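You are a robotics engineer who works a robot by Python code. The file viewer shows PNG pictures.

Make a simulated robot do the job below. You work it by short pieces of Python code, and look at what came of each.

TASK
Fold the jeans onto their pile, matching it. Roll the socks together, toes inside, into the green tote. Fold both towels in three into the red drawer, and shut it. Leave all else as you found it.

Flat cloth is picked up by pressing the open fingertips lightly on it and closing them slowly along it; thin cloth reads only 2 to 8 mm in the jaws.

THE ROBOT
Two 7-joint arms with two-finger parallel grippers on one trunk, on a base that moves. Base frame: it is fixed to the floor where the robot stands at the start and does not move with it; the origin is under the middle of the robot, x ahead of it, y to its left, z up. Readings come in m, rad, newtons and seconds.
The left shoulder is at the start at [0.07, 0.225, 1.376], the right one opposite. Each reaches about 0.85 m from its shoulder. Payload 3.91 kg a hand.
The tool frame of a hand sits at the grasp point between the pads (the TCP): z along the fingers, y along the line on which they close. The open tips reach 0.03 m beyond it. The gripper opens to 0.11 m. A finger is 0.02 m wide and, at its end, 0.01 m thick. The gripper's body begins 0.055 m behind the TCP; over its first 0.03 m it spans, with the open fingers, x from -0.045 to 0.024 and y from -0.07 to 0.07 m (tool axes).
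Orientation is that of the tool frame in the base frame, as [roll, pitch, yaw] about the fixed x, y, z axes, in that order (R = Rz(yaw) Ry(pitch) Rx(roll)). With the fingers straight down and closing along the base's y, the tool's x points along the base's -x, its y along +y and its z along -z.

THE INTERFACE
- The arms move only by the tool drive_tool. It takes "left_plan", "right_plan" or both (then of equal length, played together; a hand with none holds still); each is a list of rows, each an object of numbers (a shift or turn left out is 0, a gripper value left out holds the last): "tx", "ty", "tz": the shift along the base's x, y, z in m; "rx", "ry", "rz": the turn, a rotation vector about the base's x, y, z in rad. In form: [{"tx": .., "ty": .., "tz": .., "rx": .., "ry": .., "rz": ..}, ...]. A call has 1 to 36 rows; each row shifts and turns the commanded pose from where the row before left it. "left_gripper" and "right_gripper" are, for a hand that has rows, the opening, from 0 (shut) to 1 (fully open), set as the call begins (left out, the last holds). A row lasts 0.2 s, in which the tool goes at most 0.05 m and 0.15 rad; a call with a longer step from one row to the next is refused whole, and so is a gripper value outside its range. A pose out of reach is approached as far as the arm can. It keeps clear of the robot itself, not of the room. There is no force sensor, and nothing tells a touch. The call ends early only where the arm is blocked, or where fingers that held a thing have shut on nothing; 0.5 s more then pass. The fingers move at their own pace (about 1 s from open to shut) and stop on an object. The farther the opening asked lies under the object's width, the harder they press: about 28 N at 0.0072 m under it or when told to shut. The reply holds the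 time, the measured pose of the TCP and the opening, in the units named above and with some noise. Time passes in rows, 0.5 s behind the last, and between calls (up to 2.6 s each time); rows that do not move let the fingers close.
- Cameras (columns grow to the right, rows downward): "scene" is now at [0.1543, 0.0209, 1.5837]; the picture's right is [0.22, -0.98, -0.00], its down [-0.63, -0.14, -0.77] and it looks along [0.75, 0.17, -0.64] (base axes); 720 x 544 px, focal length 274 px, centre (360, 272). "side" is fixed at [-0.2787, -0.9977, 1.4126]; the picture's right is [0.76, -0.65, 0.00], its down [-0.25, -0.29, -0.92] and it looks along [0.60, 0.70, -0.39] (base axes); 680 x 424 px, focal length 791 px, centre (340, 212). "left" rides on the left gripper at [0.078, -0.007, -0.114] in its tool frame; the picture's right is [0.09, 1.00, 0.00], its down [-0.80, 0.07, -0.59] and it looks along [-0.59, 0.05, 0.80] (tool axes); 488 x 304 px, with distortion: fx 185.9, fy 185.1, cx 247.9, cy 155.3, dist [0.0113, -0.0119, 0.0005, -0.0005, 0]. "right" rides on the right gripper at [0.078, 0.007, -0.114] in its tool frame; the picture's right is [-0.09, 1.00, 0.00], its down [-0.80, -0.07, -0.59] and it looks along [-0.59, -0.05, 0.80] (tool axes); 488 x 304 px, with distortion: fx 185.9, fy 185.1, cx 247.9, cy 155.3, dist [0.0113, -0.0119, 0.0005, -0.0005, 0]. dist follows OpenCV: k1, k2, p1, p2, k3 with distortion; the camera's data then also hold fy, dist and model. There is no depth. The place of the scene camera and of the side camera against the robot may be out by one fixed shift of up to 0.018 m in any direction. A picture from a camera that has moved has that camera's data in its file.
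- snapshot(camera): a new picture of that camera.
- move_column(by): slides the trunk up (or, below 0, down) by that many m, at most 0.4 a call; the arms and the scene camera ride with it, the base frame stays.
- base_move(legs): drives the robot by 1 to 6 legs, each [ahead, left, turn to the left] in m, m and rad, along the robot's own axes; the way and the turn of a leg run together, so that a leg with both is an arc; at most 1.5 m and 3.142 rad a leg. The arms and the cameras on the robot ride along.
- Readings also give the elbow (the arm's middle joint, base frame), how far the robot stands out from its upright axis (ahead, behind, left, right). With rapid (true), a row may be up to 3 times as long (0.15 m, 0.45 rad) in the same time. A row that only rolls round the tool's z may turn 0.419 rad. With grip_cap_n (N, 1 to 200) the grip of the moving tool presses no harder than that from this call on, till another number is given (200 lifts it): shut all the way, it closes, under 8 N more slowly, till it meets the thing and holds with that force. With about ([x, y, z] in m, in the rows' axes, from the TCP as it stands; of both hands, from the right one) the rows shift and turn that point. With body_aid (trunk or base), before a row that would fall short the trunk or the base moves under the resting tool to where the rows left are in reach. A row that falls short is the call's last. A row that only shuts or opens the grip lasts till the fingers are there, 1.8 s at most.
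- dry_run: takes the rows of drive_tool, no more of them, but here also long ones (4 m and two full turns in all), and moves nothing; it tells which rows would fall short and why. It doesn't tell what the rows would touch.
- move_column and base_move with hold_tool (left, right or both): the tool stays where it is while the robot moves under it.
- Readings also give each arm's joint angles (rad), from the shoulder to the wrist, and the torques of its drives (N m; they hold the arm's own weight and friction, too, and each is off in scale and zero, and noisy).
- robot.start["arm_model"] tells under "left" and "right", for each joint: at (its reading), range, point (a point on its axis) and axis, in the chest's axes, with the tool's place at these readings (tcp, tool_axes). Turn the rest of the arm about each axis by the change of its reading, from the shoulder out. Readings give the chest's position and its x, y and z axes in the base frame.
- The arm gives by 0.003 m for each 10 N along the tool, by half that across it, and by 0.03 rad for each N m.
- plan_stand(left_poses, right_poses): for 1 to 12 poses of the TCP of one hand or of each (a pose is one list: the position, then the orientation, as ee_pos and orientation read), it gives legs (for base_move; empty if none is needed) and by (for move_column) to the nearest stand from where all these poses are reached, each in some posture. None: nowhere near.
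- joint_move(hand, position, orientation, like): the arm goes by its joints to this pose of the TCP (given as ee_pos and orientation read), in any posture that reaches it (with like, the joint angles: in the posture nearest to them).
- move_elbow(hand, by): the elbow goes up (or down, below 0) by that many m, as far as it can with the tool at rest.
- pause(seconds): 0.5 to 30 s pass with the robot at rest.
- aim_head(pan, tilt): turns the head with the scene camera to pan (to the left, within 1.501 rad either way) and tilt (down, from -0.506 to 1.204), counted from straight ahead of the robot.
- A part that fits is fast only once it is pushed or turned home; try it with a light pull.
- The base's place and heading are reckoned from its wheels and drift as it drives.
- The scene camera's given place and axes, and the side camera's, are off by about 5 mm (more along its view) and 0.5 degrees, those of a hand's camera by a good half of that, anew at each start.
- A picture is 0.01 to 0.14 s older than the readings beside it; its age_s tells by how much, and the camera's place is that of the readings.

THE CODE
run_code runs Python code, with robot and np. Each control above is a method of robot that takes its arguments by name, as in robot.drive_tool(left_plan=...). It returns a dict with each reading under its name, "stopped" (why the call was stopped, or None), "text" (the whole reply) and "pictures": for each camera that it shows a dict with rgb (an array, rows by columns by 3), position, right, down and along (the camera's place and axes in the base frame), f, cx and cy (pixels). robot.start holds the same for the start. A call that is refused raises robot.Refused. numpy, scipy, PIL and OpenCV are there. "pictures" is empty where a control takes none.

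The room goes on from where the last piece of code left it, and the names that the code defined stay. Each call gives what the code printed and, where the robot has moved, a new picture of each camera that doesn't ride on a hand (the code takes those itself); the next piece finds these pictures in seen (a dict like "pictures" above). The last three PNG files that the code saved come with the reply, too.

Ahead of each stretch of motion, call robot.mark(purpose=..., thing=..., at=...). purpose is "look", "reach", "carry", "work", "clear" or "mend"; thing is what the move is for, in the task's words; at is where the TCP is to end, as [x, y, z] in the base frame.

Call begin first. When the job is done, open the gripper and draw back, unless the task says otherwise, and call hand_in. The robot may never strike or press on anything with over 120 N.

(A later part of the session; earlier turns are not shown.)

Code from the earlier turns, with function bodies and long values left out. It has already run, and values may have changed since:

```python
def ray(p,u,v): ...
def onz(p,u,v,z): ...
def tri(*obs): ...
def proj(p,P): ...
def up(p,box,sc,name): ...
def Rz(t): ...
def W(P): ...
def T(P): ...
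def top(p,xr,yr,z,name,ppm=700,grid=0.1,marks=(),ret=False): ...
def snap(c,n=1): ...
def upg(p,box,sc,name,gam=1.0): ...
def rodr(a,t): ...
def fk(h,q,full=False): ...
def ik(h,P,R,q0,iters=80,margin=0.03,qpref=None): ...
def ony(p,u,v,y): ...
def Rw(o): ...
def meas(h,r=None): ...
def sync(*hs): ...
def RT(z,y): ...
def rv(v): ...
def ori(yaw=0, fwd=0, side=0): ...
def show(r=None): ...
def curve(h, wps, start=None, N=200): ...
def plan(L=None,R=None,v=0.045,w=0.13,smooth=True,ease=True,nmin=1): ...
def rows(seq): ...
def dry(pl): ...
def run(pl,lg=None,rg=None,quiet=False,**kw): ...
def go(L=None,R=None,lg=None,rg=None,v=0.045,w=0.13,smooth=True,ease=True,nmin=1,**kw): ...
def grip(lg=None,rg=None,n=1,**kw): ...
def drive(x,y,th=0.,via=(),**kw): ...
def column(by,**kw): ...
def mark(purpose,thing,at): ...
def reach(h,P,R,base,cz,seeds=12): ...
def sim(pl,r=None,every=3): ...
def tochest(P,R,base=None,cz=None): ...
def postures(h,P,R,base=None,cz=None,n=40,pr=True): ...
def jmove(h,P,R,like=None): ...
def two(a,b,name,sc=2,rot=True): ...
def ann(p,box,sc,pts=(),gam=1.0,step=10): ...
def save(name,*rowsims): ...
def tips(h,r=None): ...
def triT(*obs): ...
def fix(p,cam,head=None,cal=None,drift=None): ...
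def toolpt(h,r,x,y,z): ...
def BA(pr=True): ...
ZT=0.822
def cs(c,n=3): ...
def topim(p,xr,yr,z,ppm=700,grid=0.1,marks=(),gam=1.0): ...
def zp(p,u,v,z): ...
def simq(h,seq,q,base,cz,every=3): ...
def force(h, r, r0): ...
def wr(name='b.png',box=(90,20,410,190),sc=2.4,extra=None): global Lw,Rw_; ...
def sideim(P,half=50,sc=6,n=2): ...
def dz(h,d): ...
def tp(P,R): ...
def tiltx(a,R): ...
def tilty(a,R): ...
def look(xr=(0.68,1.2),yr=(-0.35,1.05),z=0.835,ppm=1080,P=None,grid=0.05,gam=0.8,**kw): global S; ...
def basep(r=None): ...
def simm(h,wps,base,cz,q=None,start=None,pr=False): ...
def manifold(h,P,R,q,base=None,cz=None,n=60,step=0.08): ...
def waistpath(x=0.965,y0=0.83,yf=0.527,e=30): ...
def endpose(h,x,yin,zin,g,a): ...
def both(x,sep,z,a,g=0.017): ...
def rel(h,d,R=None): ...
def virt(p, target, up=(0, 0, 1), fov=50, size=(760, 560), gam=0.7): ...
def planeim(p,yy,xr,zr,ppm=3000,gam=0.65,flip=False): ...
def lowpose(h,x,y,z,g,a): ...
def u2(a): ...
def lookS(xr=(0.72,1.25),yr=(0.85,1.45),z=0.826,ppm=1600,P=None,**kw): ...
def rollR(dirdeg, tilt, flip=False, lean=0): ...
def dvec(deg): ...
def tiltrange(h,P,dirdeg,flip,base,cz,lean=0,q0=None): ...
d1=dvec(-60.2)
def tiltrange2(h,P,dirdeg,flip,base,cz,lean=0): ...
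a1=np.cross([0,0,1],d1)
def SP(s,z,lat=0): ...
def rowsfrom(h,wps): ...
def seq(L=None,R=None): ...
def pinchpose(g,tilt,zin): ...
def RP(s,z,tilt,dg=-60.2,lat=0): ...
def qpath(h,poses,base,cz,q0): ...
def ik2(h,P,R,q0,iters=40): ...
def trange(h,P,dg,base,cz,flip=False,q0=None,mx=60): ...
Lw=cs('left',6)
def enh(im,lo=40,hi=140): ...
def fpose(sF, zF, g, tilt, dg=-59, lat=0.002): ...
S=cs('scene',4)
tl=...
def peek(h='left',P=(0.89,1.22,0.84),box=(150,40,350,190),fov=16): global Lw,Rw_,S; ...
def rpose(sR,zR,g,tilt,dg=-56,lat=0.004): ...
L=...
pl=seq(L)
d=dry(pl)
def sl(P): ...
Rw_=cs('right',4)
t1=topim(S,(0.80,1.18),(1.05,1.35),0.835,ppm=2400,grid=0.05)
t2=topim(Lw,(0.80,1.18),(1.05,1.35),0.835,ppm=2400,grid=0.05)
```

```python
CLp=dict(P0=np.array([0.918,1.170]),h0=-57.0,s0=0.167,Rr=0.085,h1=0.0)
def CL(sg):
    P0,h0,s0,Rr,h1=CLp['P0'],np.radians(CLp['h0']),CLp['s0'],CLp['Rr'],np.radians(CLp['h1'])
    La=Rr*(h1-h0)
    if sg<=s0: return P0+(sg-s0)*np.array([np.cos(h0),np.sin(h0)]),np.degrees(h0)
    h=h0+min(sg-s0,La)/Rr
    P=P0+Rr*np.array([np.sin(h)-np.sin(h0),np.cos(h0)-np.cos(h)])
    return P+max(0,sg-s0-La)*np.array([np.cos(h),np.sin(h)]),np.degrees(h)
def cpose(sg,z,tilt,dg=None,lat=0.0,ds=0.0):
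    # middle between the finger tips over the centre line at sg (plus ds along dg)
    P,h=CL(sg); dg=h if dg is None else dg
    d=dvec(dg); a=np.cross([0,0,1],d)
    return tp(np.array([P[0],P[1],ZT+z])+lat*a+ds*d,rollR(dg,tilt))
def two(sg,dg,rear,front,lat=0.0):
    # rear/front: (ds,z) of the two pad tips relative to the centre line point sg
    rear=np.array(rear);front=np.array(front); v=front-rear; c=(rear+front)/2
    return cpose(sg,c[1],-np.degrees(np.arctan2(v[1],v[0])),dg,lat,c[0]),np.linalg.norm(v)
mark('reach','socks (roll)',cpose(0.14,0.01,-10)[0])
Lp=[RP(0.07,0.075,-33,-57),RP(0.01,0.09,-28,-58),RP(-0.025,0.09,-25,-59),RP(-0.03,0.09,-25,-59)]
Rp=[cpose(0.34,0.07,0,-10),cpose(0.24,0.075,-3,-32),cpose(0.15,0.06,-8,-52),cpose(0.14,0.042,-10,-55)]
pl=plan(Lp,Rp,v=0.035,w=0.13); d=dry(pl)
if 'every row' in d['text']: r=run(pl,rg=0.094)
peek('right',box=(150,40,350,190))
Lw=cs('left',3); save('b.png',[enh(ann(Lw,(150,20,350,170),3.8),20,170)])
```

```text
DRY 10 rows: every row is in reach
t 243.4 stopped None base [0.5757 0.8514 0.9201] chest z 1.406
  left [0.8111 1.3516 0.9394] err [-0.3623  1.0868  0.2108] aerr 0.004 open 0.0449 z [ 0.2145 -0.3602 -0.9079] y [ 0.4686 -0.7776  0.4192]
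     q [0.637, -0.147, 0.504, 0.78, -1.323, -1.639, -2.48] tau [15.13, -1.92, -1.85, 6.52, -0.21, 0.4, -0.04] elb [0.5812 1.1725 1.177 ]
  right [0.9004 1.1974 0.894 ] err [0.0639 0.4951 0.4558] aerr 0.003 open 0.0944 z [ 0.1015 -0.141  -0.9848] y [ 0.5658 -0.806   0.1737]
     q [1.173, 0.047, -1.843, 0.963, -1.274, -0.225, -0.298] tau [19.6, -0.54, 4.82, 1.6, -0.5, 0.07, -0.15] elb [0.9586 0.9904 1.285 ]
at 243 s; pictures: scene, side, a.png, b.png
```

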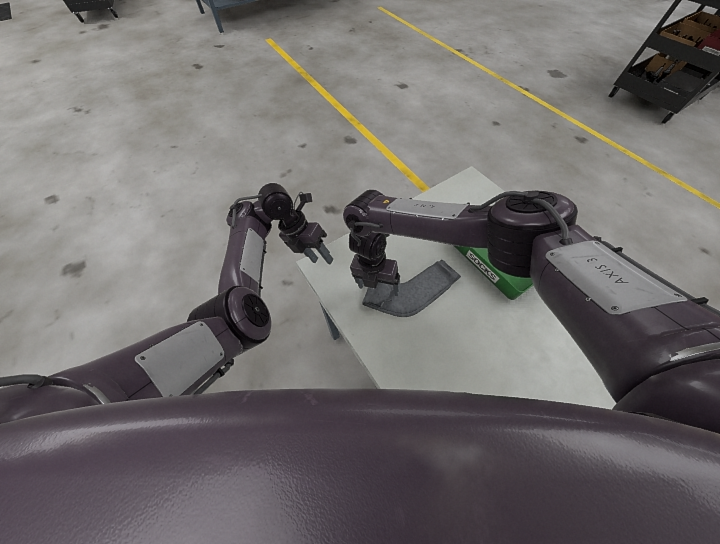

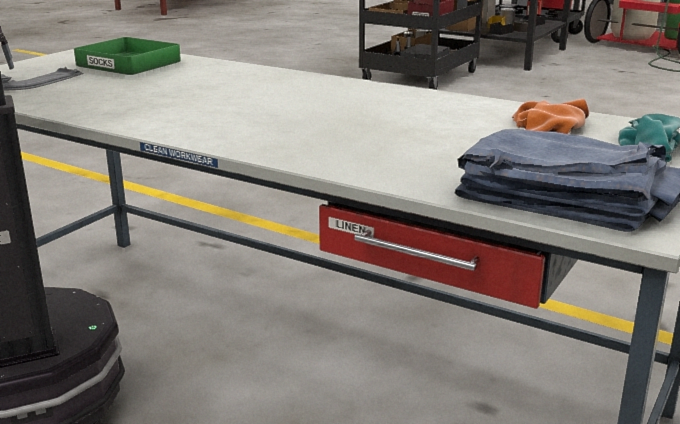

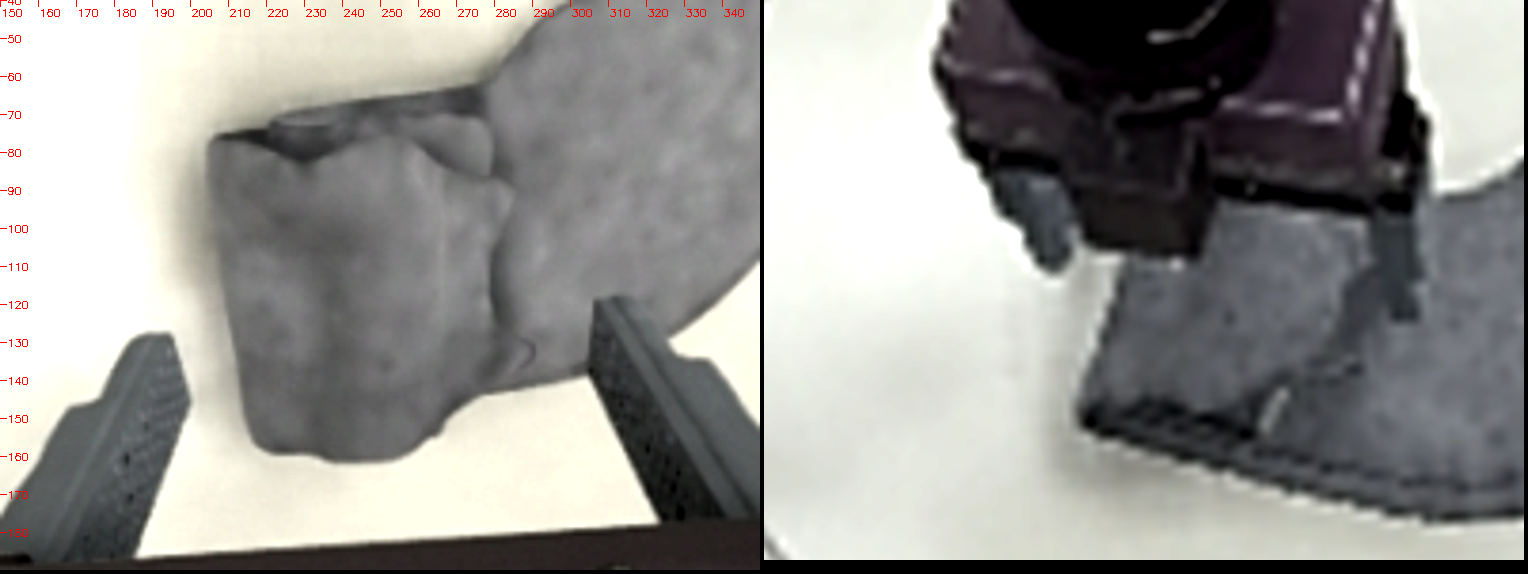

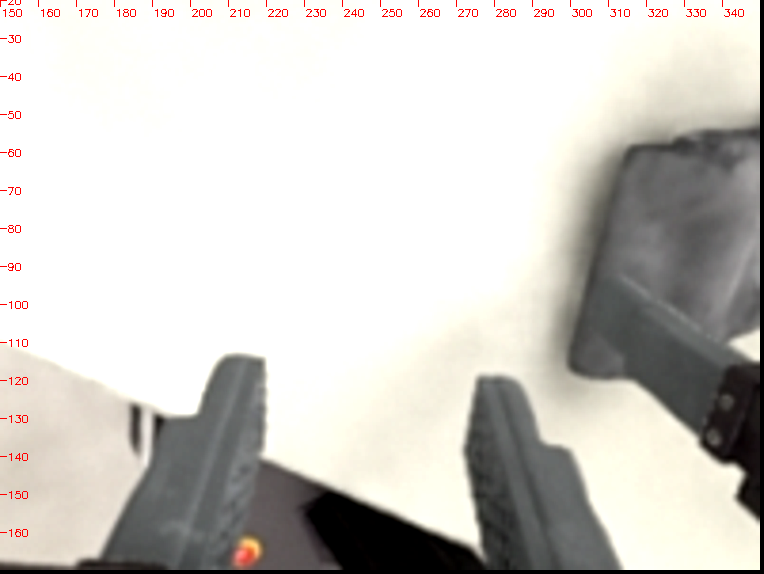

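```python
def rel2(P,sg,dg):
    C,h=CL(sg); d=dvec(dg); a=np.cross([0,0,1],d); v=np.array(P)-[C[0],C[1],ZT]
    return np.round([v@d,v@a,v[2]],3)
save('b.png',[enh(ann(Lw,(280,30,420,140),6),20,170),enh(ann(Rw_,(190,50,310,170),5.5),20,170)])
for u,v in [(205,77),(208,115),(216,157),(279,110),(285,90),(290,132),(278,62),(276,143)]:
    print((u,v),[rel2(zp(Rw_,u,v,z),0.14,-55) for z in (0.825,0.835,0.845)])
print(triT((Rw_,205,77),(Lw,316,59)))
```

```text
(205, 77) [array([-0.032,  0.044,  0.003]), array([-0.031,  0.046,  0.013]), array([-0.03 ,  0.048,  0.023])]
(208, 115) [array([-0.037,  0.008,  0.003]), array([-0.036,  0.012,  0.013]), array([-0.035,  0.016,  0.023])]
(216, 157) [array([-0.039, -0.045,  0.003]), array([-0.038, -0.038,  0.013]), array([-0.037, -0.031,  0.023])]
(279, 110) [array([0.037, 0.001, 0.003]), array([0.034, 0.006, 0.013]), array([0.031, 0.01 , 0.023])]
(285, 90) [array([0.044, 0.022, 0.003]), array([0.04 , 0.025, 0.013]), array([0.037, 0.028, 0.023])]
(290, 132) [array([ 0.051, -0.028,  0.003]), array([ 0.047, -0.022,  0.013]), array([ 0.043, -0.016,  0.023])]
(278, 62) [array([0.036, 0.048, 0.003]), array([0.033, 0.05 , 0.013]), array([0.03 , 0.052, 0.023])]
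(276, 143) [array([ 0.034, -0.04 ,  0.003]), array([ 0.031, -0.033,  0.013]), array([ 0.028, -0.026,  0.023])]
(array([0.9206, 1.2432, 0.8267]), [0.0009, 0.0009])
at 243 s; pictures: b.png
```

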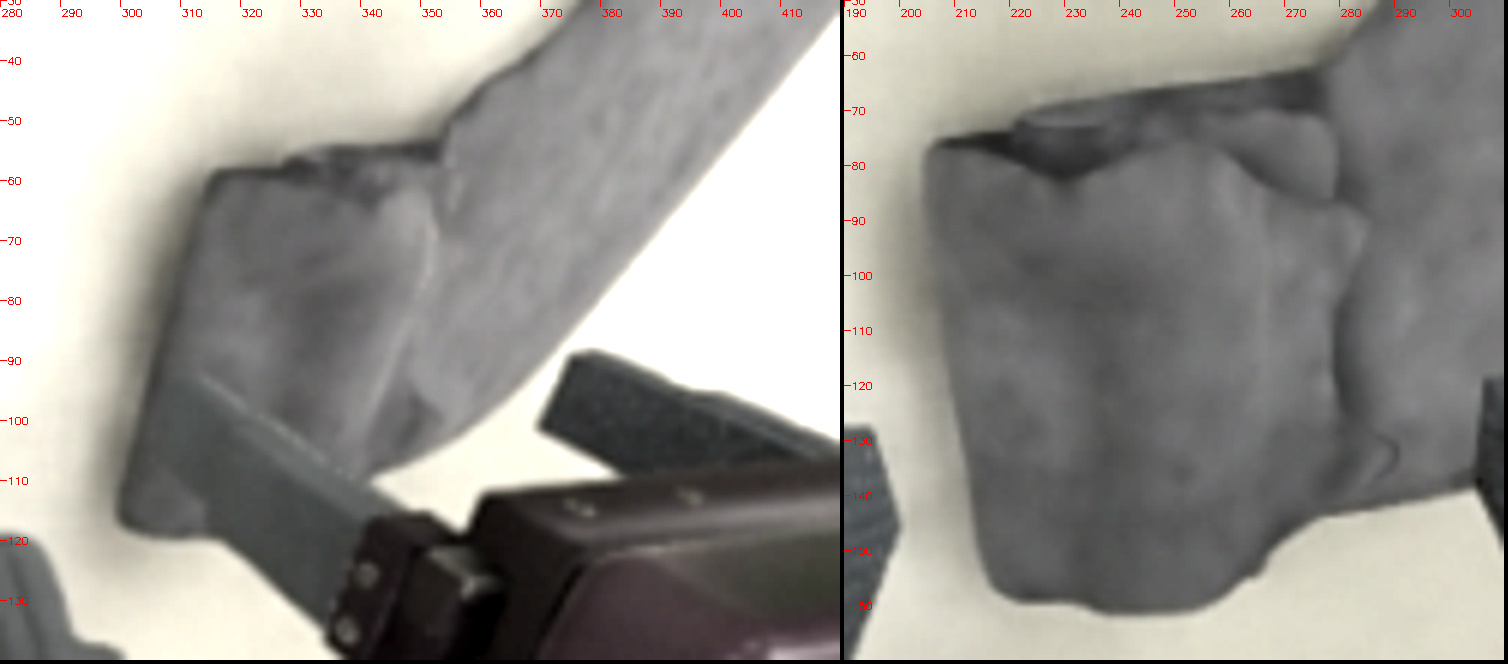

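```python
mark('work','socks (roll)',cpose(0.15,0.02,50)[0])
sg,dg,lat=0.14,-55,0.003
T_=lambda rear,front,dg_=None: two(sg,dg if dg_ is None else dg_,rear,front,lat)[0]
R1=[T_((-0.047,0.018),(0.046,0.028)),T_((-0.046,0.001),(0.048,0.008))]
r=go(None,R1,v=0.02,nmin=3,quiet=True)
# close: rear finger stays at the fold, front one comes back
R2=[T_((-0.044,0.001),(0.046,0.008)),T_((-0.040,0.001),(0.028,0.008)),T_((-0.037,0.0015),(0.009,0.007)),T_((-0.035,0.003),(-0.007,0.007)),T_((-0.034,0.005),(-0.008,0.008))]
r=run(seq(None,R2),rg=0.026,grip_cap_n=200)
peek('right',box=(170,50,330,180))
Lw=cs('left',3); save('b.png',[enh(ann(Lw,(280,30,420,140),6),20,170)])
```

```text
t 246.2 stopped None base [0.5752 0.8518 0.92  ] chest z 1.406
  left [0.8106 1.3518 0.9395] err [-0.903   1.3654  0.3108] aerr 0.004 open 0.0449 z [ 0.2145 -0.3602 -0.9079] y [ 0.4686 -0.7776  0.4192]
     q [0.637, -0.147, 0.508, 0.782, -1.325, -1.642, -2.478] tau [15.6, -1.56, -1.5, 6.49, -0.22, 0.35, -0.05] elb [0.5812 1.1725 1.177 ]
  right [0.8916 1.2153 0.8589] err [-0.1024  0.9515  0.5977] aerr 0.001 open 0.0249 z [ 0.0651 -0.0928 -0.9936] y [ 0.5703 -0.8136  0.1133]
     q [1.105, -0.026, -1.862, 0.789, -1.155, -0.194, -0.398] tau [19.12, -1.13, 3.89, 2.03, -0.4, 0.01, -0.08] elb [0.9351 0.9958 1.267 ]
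at 246 s; pictures: scene, side, a.png, b.png
```

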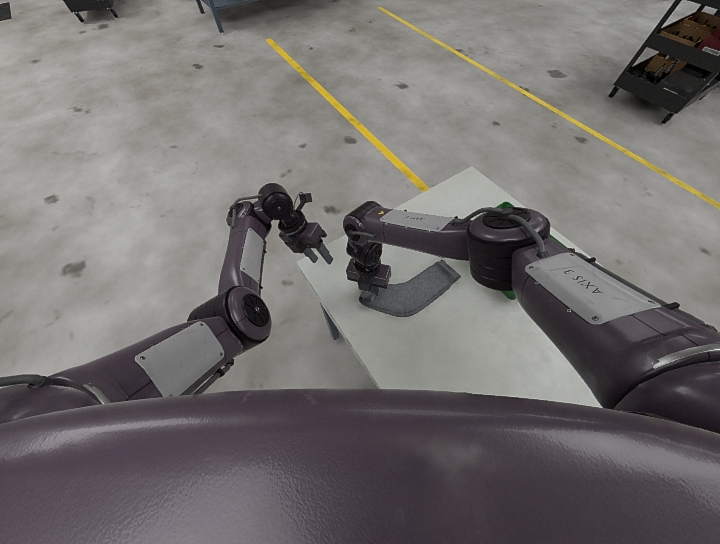

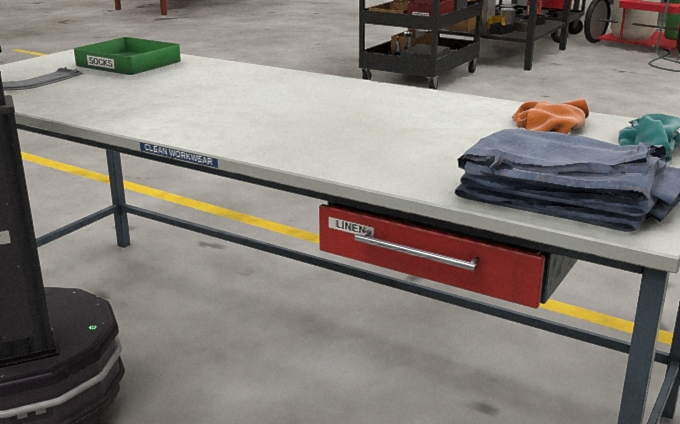

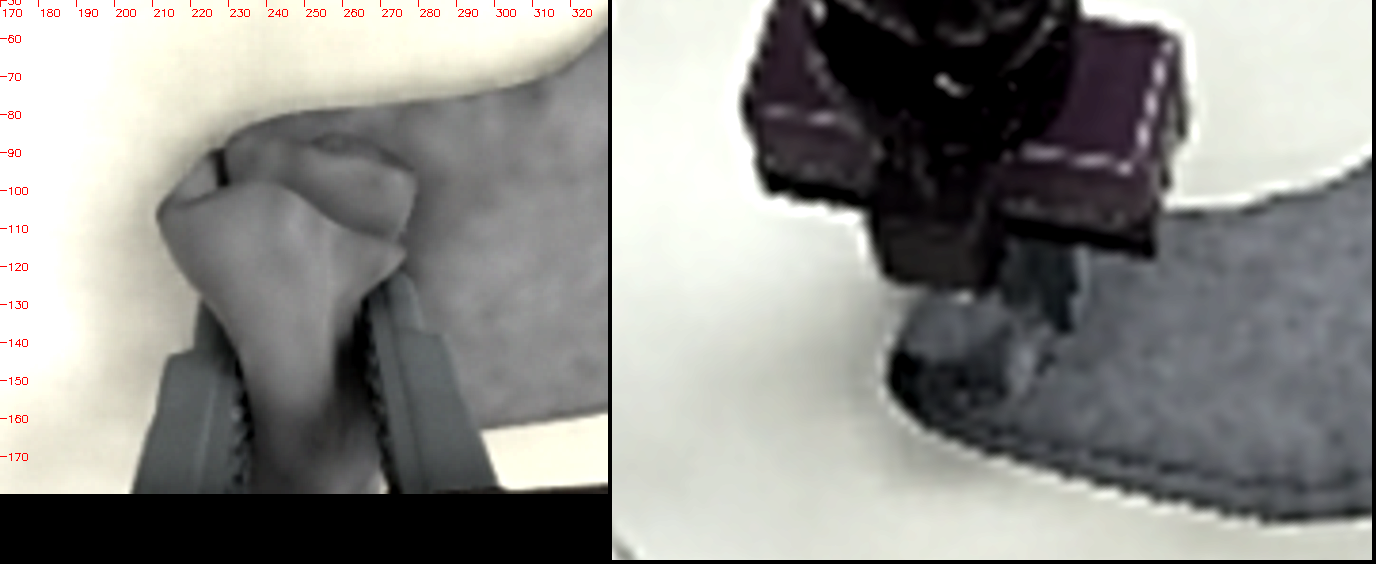

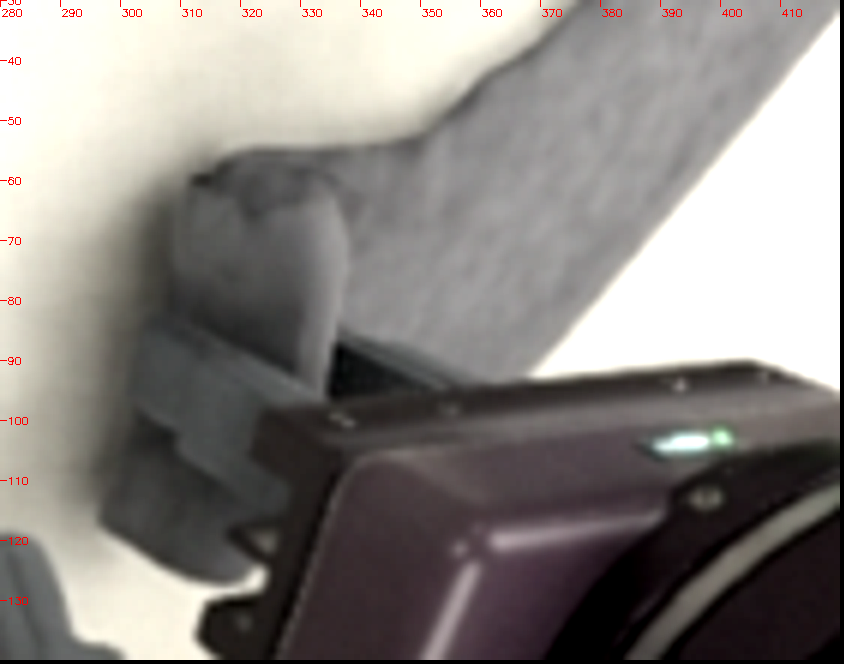

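```python
def C_(ds,z,tilt,dg_=None): return cpose(sg,z,tilt,dg if dg_ is None else dg_,lat,ds)
R3=[C_(-0.022,0.018,10),C_(-0.020,0.030,32),C_(-0.012,0.035,52,-54),C_(-0.001,0.029,57,-53)]
pl=plan(None,R3,v=0.02,w=0.14); d=dry(pl)
if 'every row' in d['text']: r=run(pl)
def peek2(box=(170,50,330,180),P=(0.91,1.19,0.84),lbox=(280,20,420,130)):
    global Lw,Rw_,S
    Rw_=cs('right',4); Lw=cs('left',4); S=cs('scene',5)
    a=enh(ann(Rw_,box,560/(box[3]-box[1])),25,160); b=enh(virt(S,np.array(P),fov=16,gam=1.0),25,160)
    c=enh(virt(Lw,np.array(P),fov=36,gam=1.0),20,170)
    Sd=cs('side',4); e=enh(virt(Sd,np.array(P),fov=6,gam=1.0),20,190)
    save('a.png',[a,b],[c,e])
peek2()
```

```text
DRY 11 rows: every row is in reach
t 249.4 stopped None base [0.5765 0.85   0.92  ] chest z 1.4061
  left [0.8116 1.351  0.9398] err [0.0868 0.5226 0.6108] aerr 0.006 open 0.0449 z [ 0.2135 -0.3587 -0.9087] y [ 0.469  -0.7783  0.4174]
     q [0.637, -0.145, 0.504, 0.778, -1.321, -1.639, -2.482] tau [15.44, -1.78, -1.38, 6.25, -0.24, 0.35, -0.07] elb [0.5812 1.1725 1.177 ]
  right [0.9202 1.1757 0.8677] err [-0.0427  0.5568  0.3608] aerr 0.004 open 0.0246 z [-0.5022  0.6729 -0.5432] y [ 0.3268 -0.4339 -0.8396]
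     q [0.785, 0.696, -1.716, 1.26, -0.084, 0.405, -0.824] tau [14.41, 3.99, 5.37, 3.67, 1.11, 0.62, -0.12] elb [1.0392 0.7965 1.232 ]
at 249 s; pictures: scene, side, a.png
```

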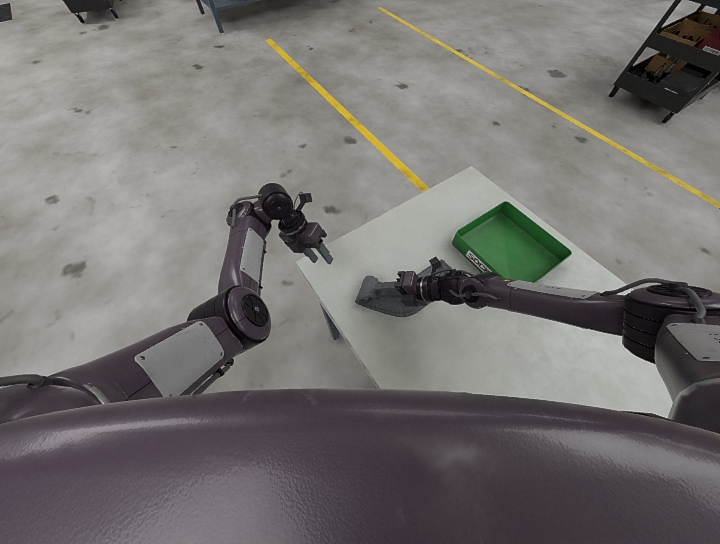

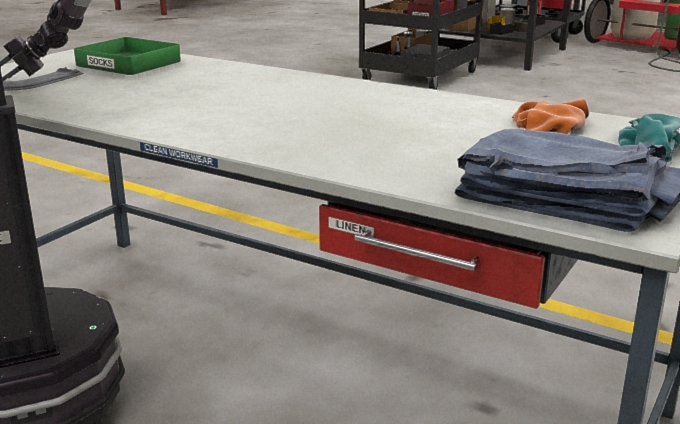

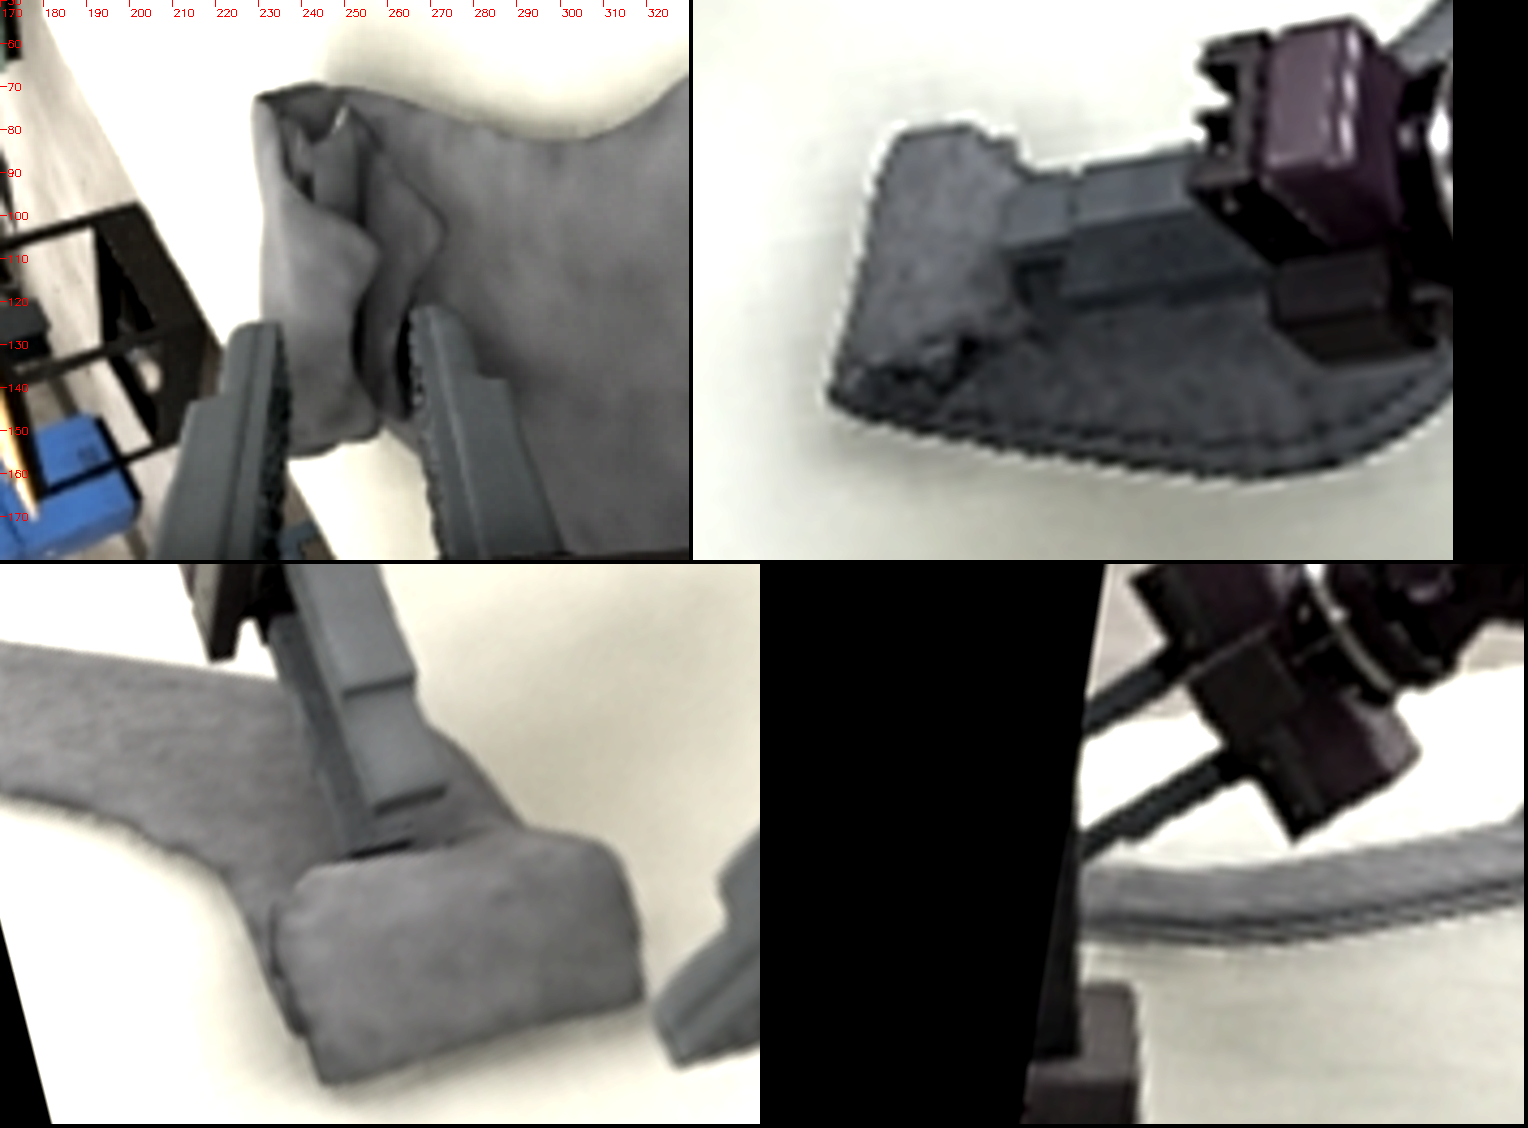

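```python
t1=topim(S,(0.80,1.05),(1.08,1.33),0.835,ppm=2800,grid=0.05)
t2=topim(Lw,(0.80,1.05),(1.08,1.33),0.835,ppm=2800,grid=0.05)
save('a.png',[enh(t1,20,170),enh(t2,20,170)])
save('b.png',[enh(ann(Lw,(270,30,380,130),7),20,170),enh(ann(Rw_,(210,60,300,165),7),20,170)])
```

```text
at 249 s; pictures: a.png, b.png
```

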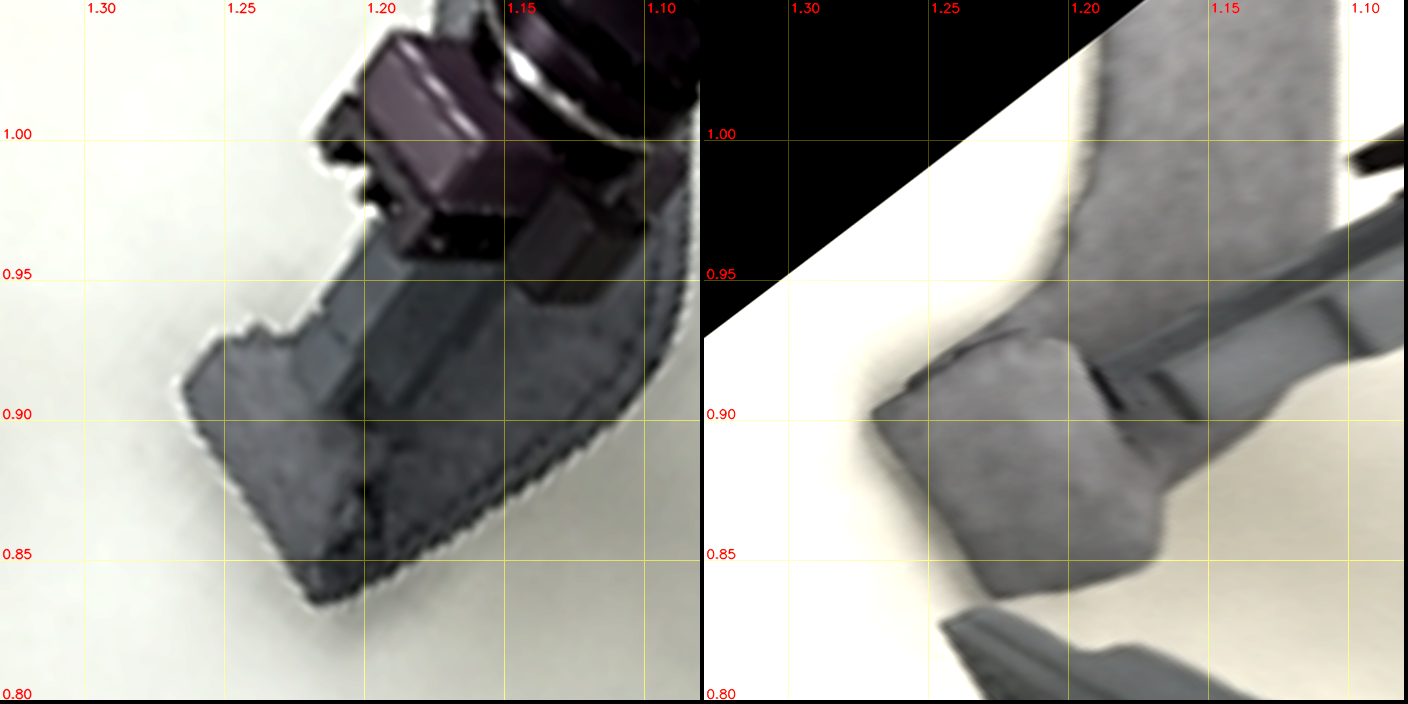

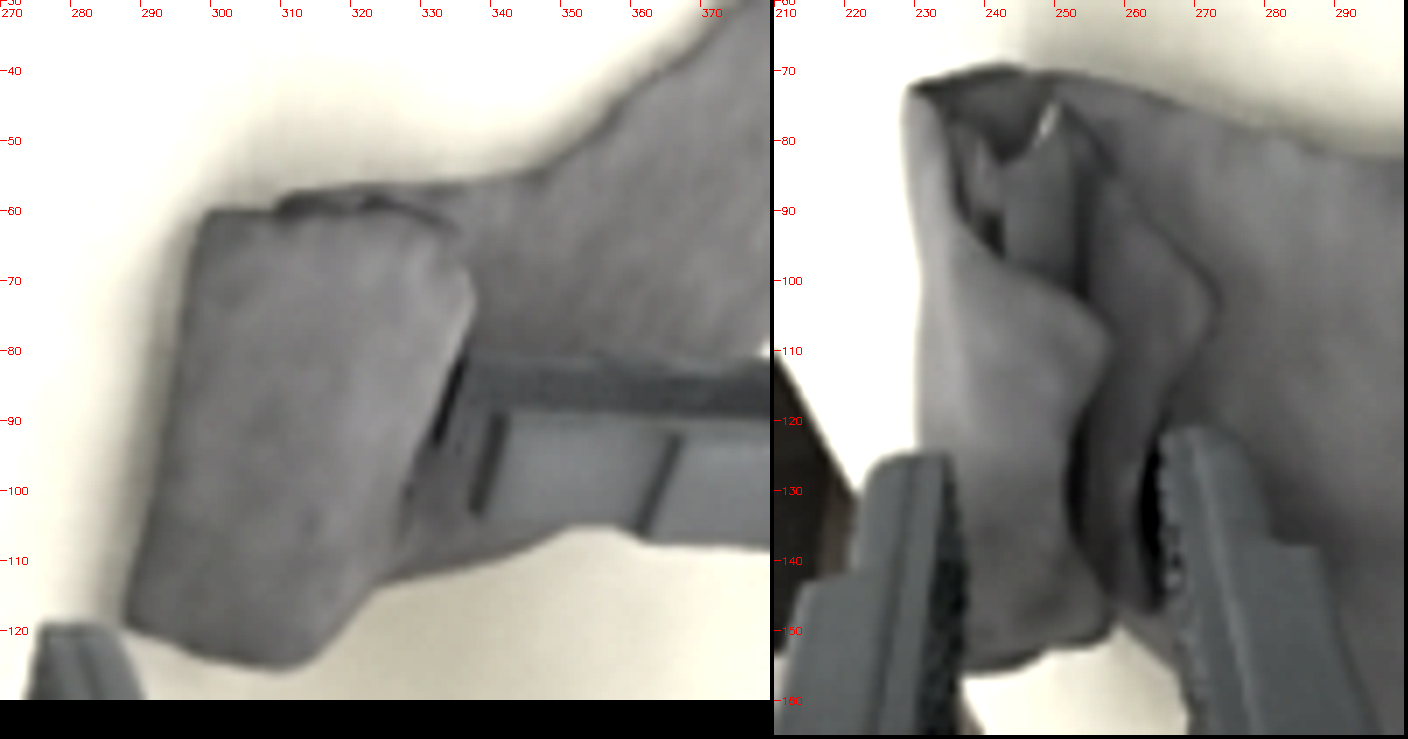

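```python
mark('mend','socks (roll, firmer grip)',cpose(0.09,0.03,0)[0])
sg,dg,lat=0.10,-56,0.001
print(rel2([0.870,1.245,0.83],sg,dg),rel2([0.90,1.20,0.84],sg,dg))
R1=[C_(0.042,0.040,48),C_(0.038,0.050,32),C_(0.020,0.050,12),C_(0.008,0.030,-1),T_((-0.035,0.001),(0.050,0.007))]
pl=plan(None,R1,v=0.025,w=0.14); d=dry(pl)
R2=[T_((-0.032,0.001),(0.046,0.007)),T_((-0.027,0.001),(0.030,0.007)),T_((-0.023,0.001),(0.012,0.0065)),T_((-0.020,0.002),(0.004,0.006))]
d2=dry({'right':pl['right']+R2})
if 'every row' in d2['text']:
    r=run(pl,rg=0.085,quiet=True)
    a0=enh(ann(cs('right',2),(170,50,330,180),4),25,160)
    r=run(seq(None,R2),rg=0.024,quiet=True)
    r=run(seq(None,[C_(-0.010,0.0045,-7),C_(-0.011,0.0055,-5),C_(-0.011,0.006,-3)]),rg=0.0,grip_cap_n=9)
    peek2(P=(0.885,1.225,0.84)); save('b.png',[a0])
```

```text
[-0.022  0.001  0.008] [0.032 0.001 0.018]
DRY 11 rows: every row is in reach
DRY 15 rows: every row is in reach
t 256.4 stopped None base [0.5756 0.8516 0.92  ] chest z 1.4061
  left [0.8107 1.3517 0.9396] err [-0.7431  1.2091  0.4108] aerr 0.004 open 0.0449 z [ 0.2145 -0.3602 -0.9079] y [ 0.4686 -0.7776  0.4192]
     q [0.637, -0.147, 0.508, 0.78, -1.325, -1.641, -2.48] tau [15.82, -1.4, -1.75, 6.55, -0.19, 0.4, -0.07] elb [0.5812 1.1725 1.177 ]
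  right [0.8752 1.2361 0.8597] err [-0.1309 -1.1151  1.7411] aerr 0.004 open 0.0099 z [ 0.0309 -0.0426 -0.9986] y [ 0.5558 -0.8296  0.0526]
     q [1.091, -0.059, -1.827, 0.747, -1.114, -0.194, -0.407] tau [18.47, -2.05, 3.6, 1.6, -0.36, 0.12, -0.13] elb [0.9256 0.9989 1.264 ]
at 257 s; pictures: scene, side, a.png, b.png
```

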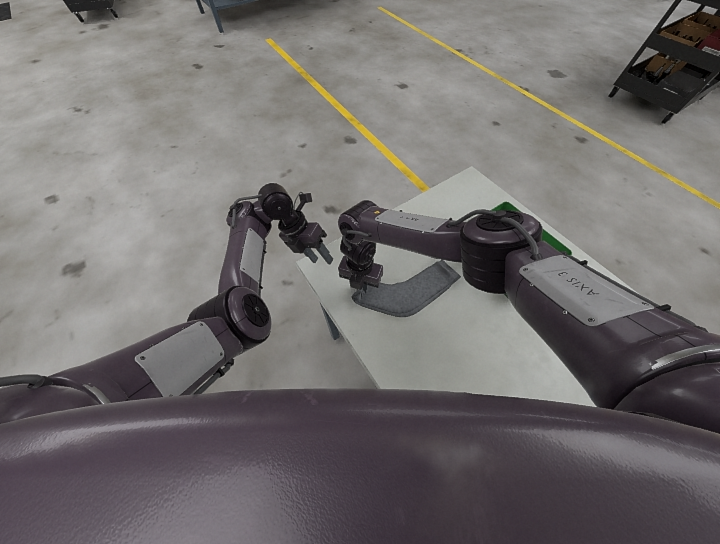

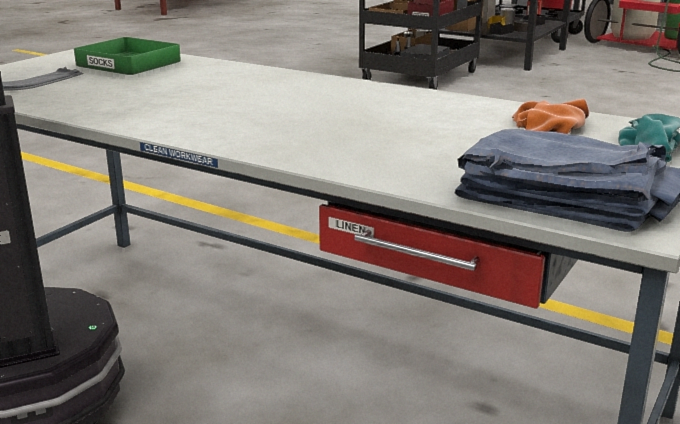

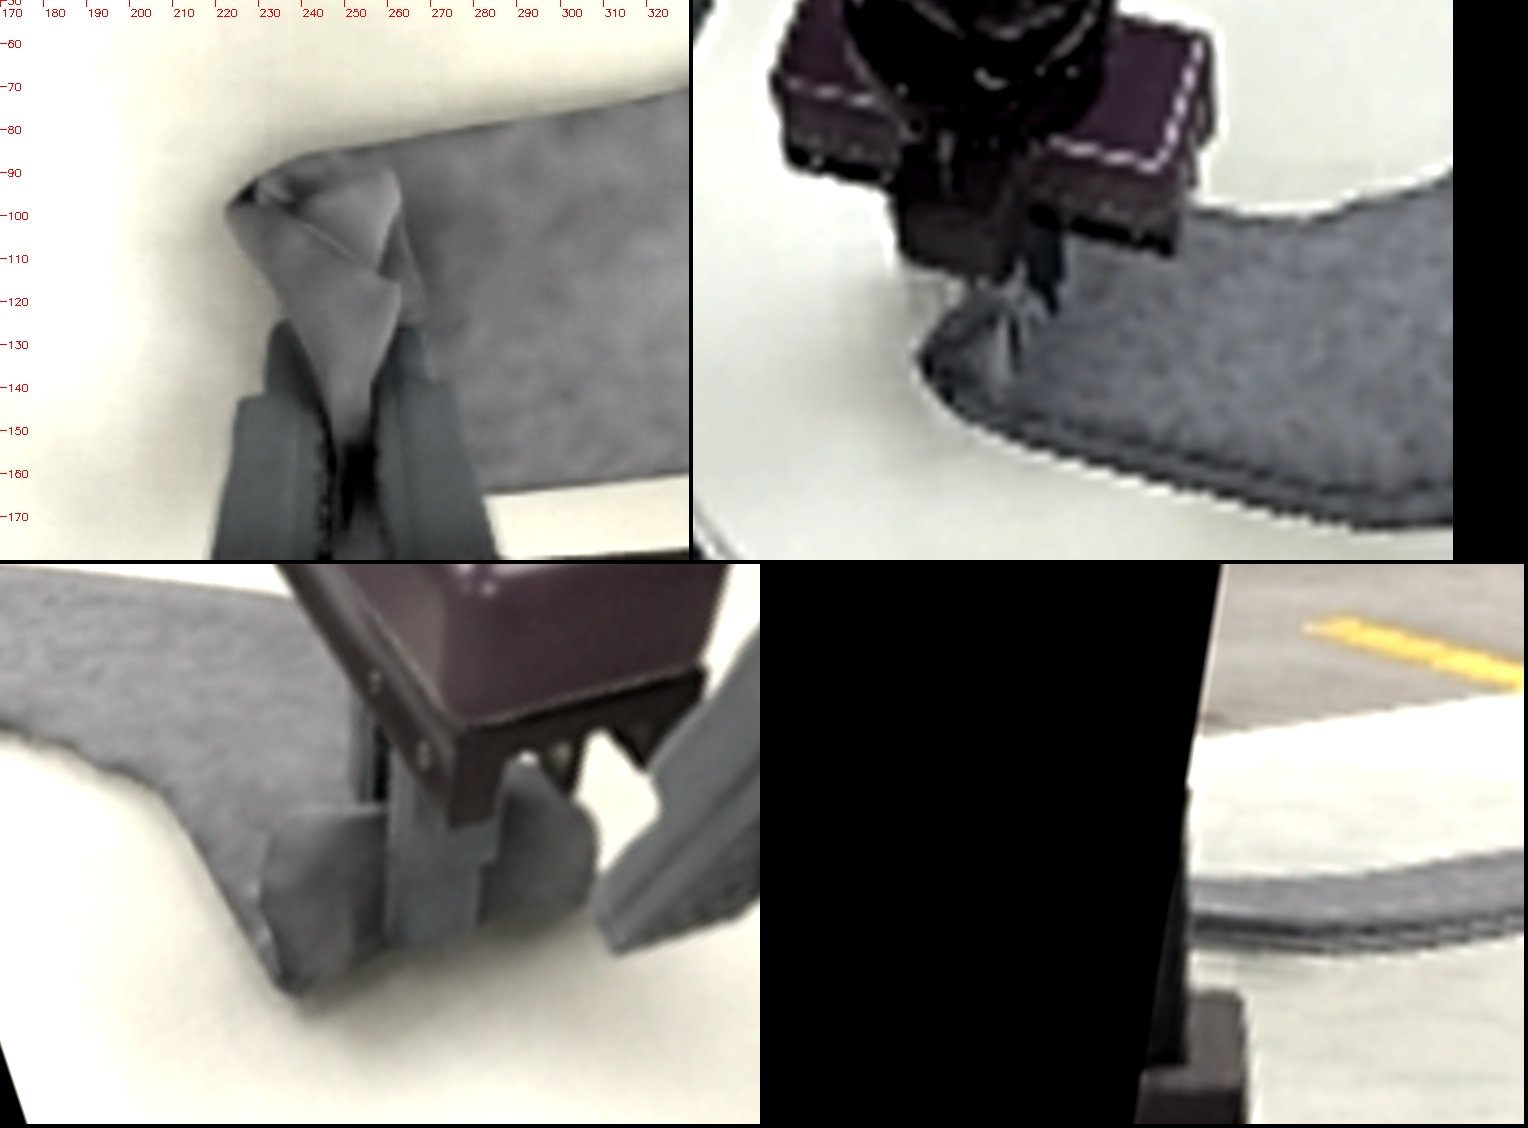

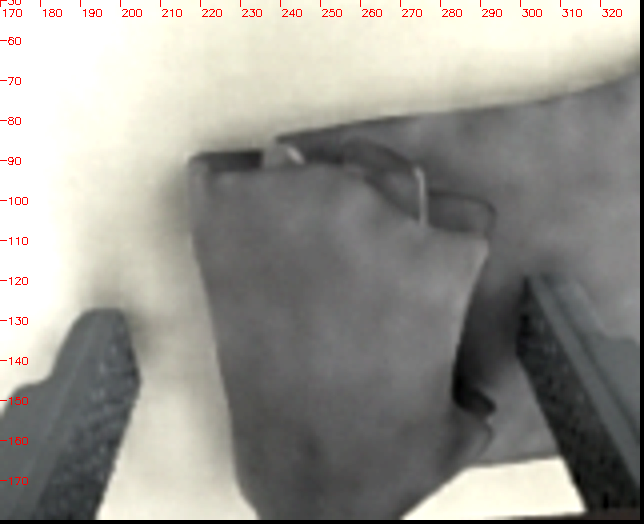

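```python
mark('work','socks (roll)',cpose(0.136,0.03,58)[0])
R3=[C_(-0.009,0.018,12),C_(0.0,0.031,35),C_(0.018,0.037,55,-55),C_(0.036,0.028,60,-54)]
pl=plan(None,R3,v=0.02,w=0.14); d=dry(pl)
if 'every row' in d['text']: r=run(pl)
peek2(P=(0.91,1.19,0.84))
```

```text
DRY 11 rows: every row is in reach
t 260.1 stopped None base [0.5763 0.8502 0.92  ] chest z 1.4065
  left [0.8115 1.351  0.9398] err [-0.0084  0.5531  0.6108] aerr 0.006 open 0.0449 z [ 0.2135 -0.3587 -0.9087] y [ 0.469  -0.7783  0.4174]
     q [0.637, -0.145, 0.503, 0.778, -1.319, -1.635, -2.482] tau [15.62, -1.67, -1.57, 6.69, -0.26, 0.33, -0.07] elb [0.5802 1.1728 1.177 ]
  right [0.9183 1.1779 0.8658] err [-0.4836  1.2684  0.8   ] aerr 0.004 open 0.0075 z [-0.5079  0.7036 -0.4971] y [ 0.2928 -0.4017 -0.8677]
     q [0.742, 0.681, -1.689, 1.222, -0.035, 0.452, -0.827] tau [13.8, 4.0, 5.02, 3.91, 1.12, 0.78, -0.08] elb [1.0332 0.7942 1.224 ]
at 260 s; pictures: scene, side, a.png
```

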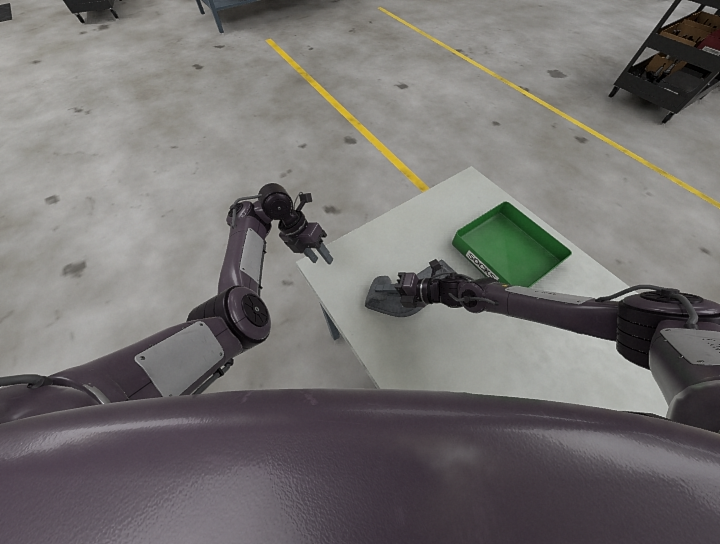

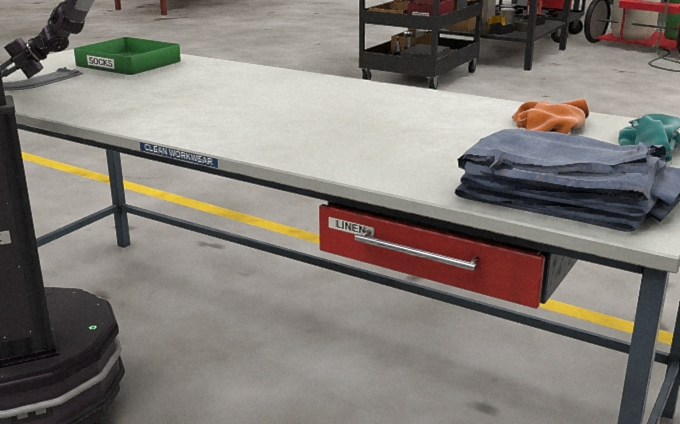

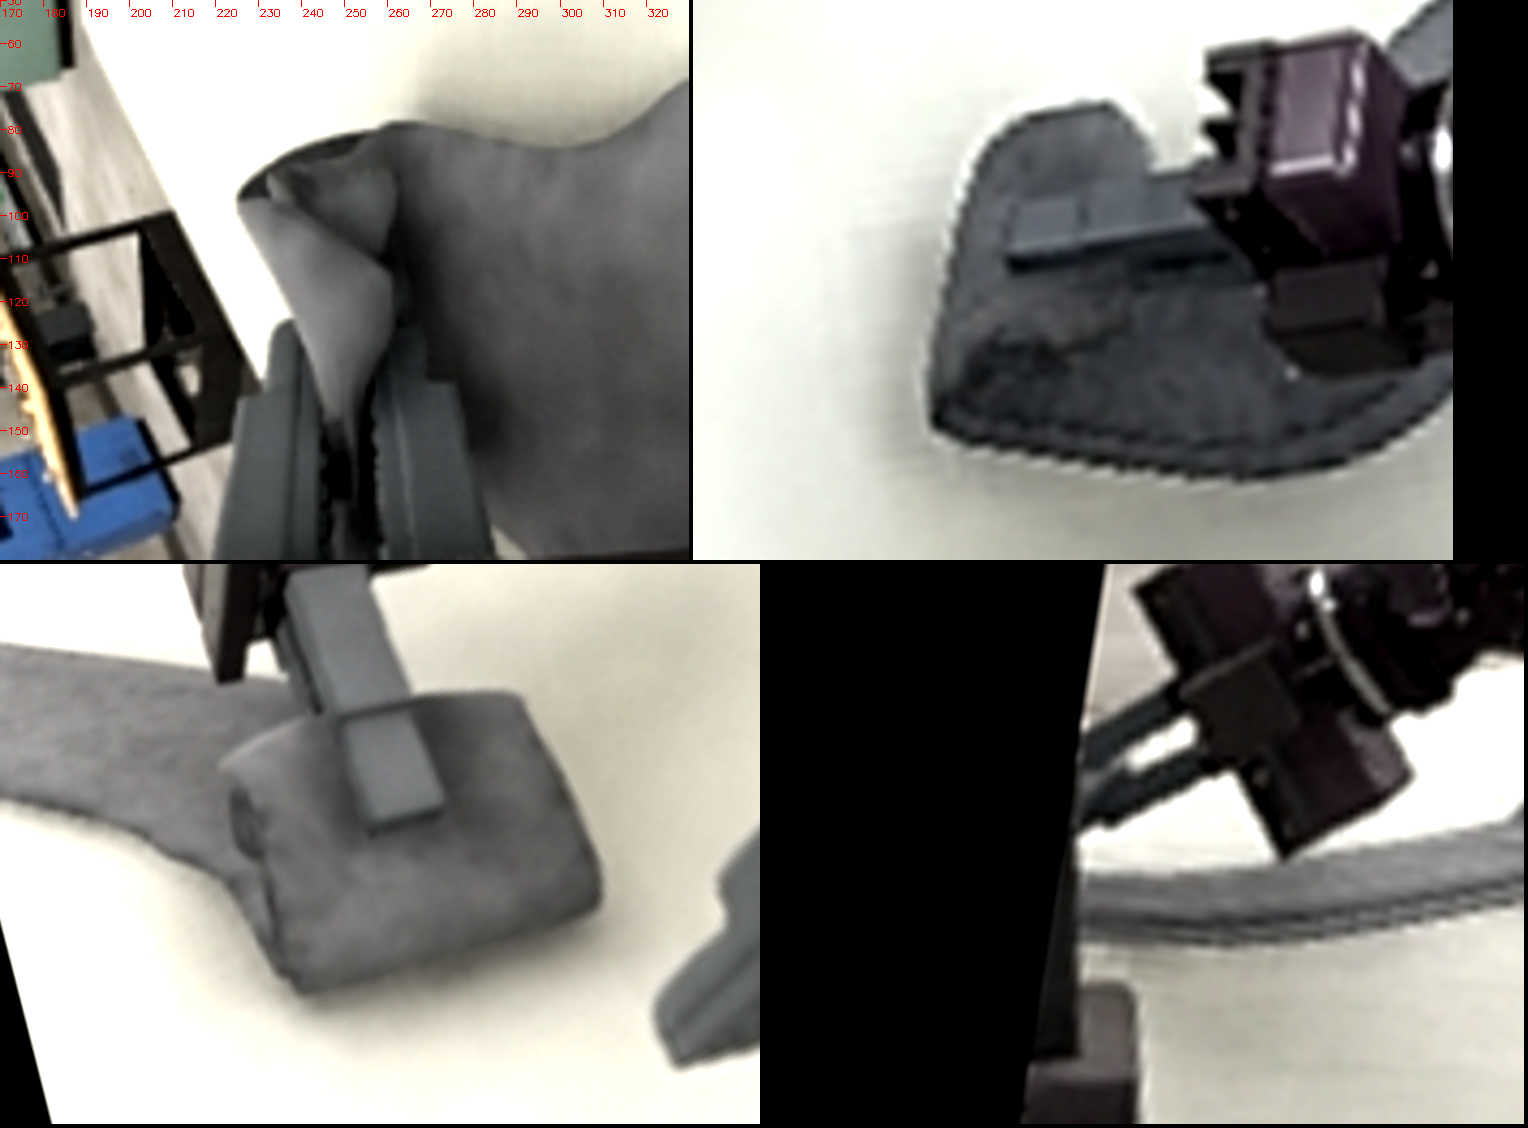

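```python
dg=-54
def Fp(ds,z,g,tilt,dg_=None):   # from the front pad's tip
    t=np.radians(tilt); return C_(ds-g/2*np.cos(t),z+g/2*np.sin(t),tilt,dg_)
R4=[Fp(0.039,0.022,0.012,59),Fp(0.046,0.017,0.026,56),Fp(0.064,0.015,0.03,49),Fp(0.084,0.016,0.03,41),Fp(0.098,0.024,0.03,33),Fp(0.10,0.040,0.03,25),Fp(0.092,0.054,0.03,17),Fp(0.075,0.060,0.03,9),Fp(0.058,0.060,0.03,1)]
pl=seq(None,R4); d=dry(pl)
if 'every row' in d['text']: r=run(pl,rg=0.03)
peek2(P=(0.91,1.19,0.84))
```

```text
DRY 9 rows: every row is in reach
t 262.6 stopped None base [0.5766 0.8502 0.9197] chest z 1.406
  left [0.8117 1.3504 0.9397] err [ 0.2196 -0.0452  0.5108] aerr 0.006 open 0.0449 z [ 0.2128 -0.3591 -0.9087] y [ 0.4674 -0.7793  0.4174]
     q [0.637, -0.148, 0.508, 0.782, -1.325, -1.641, -2.478] tau [16.21, -0.82, -1.65, 6.18, -0.14, 0.43, -0.12] elb [0.5812 1.1725 1.177 ]
  right [0.9082 1.1917 0.9137] err [0.3114 0.1726 1.4428] aerr 0.006 open 0.0306 z [-0.0079  0.011  -0.9999] y [ 0.5845 -0.8112 -0.0136]
     q [1.211, 0.279, -1.81, 1.264, -1.127, -0.229, -0.302] tau [18.94, -0.08, 5.9, 2.25, -0.03, 0.16, -0.09] elb [1.0119 0.947  1.299 ]
at 263 s; pictures: scene, side, a.png
```

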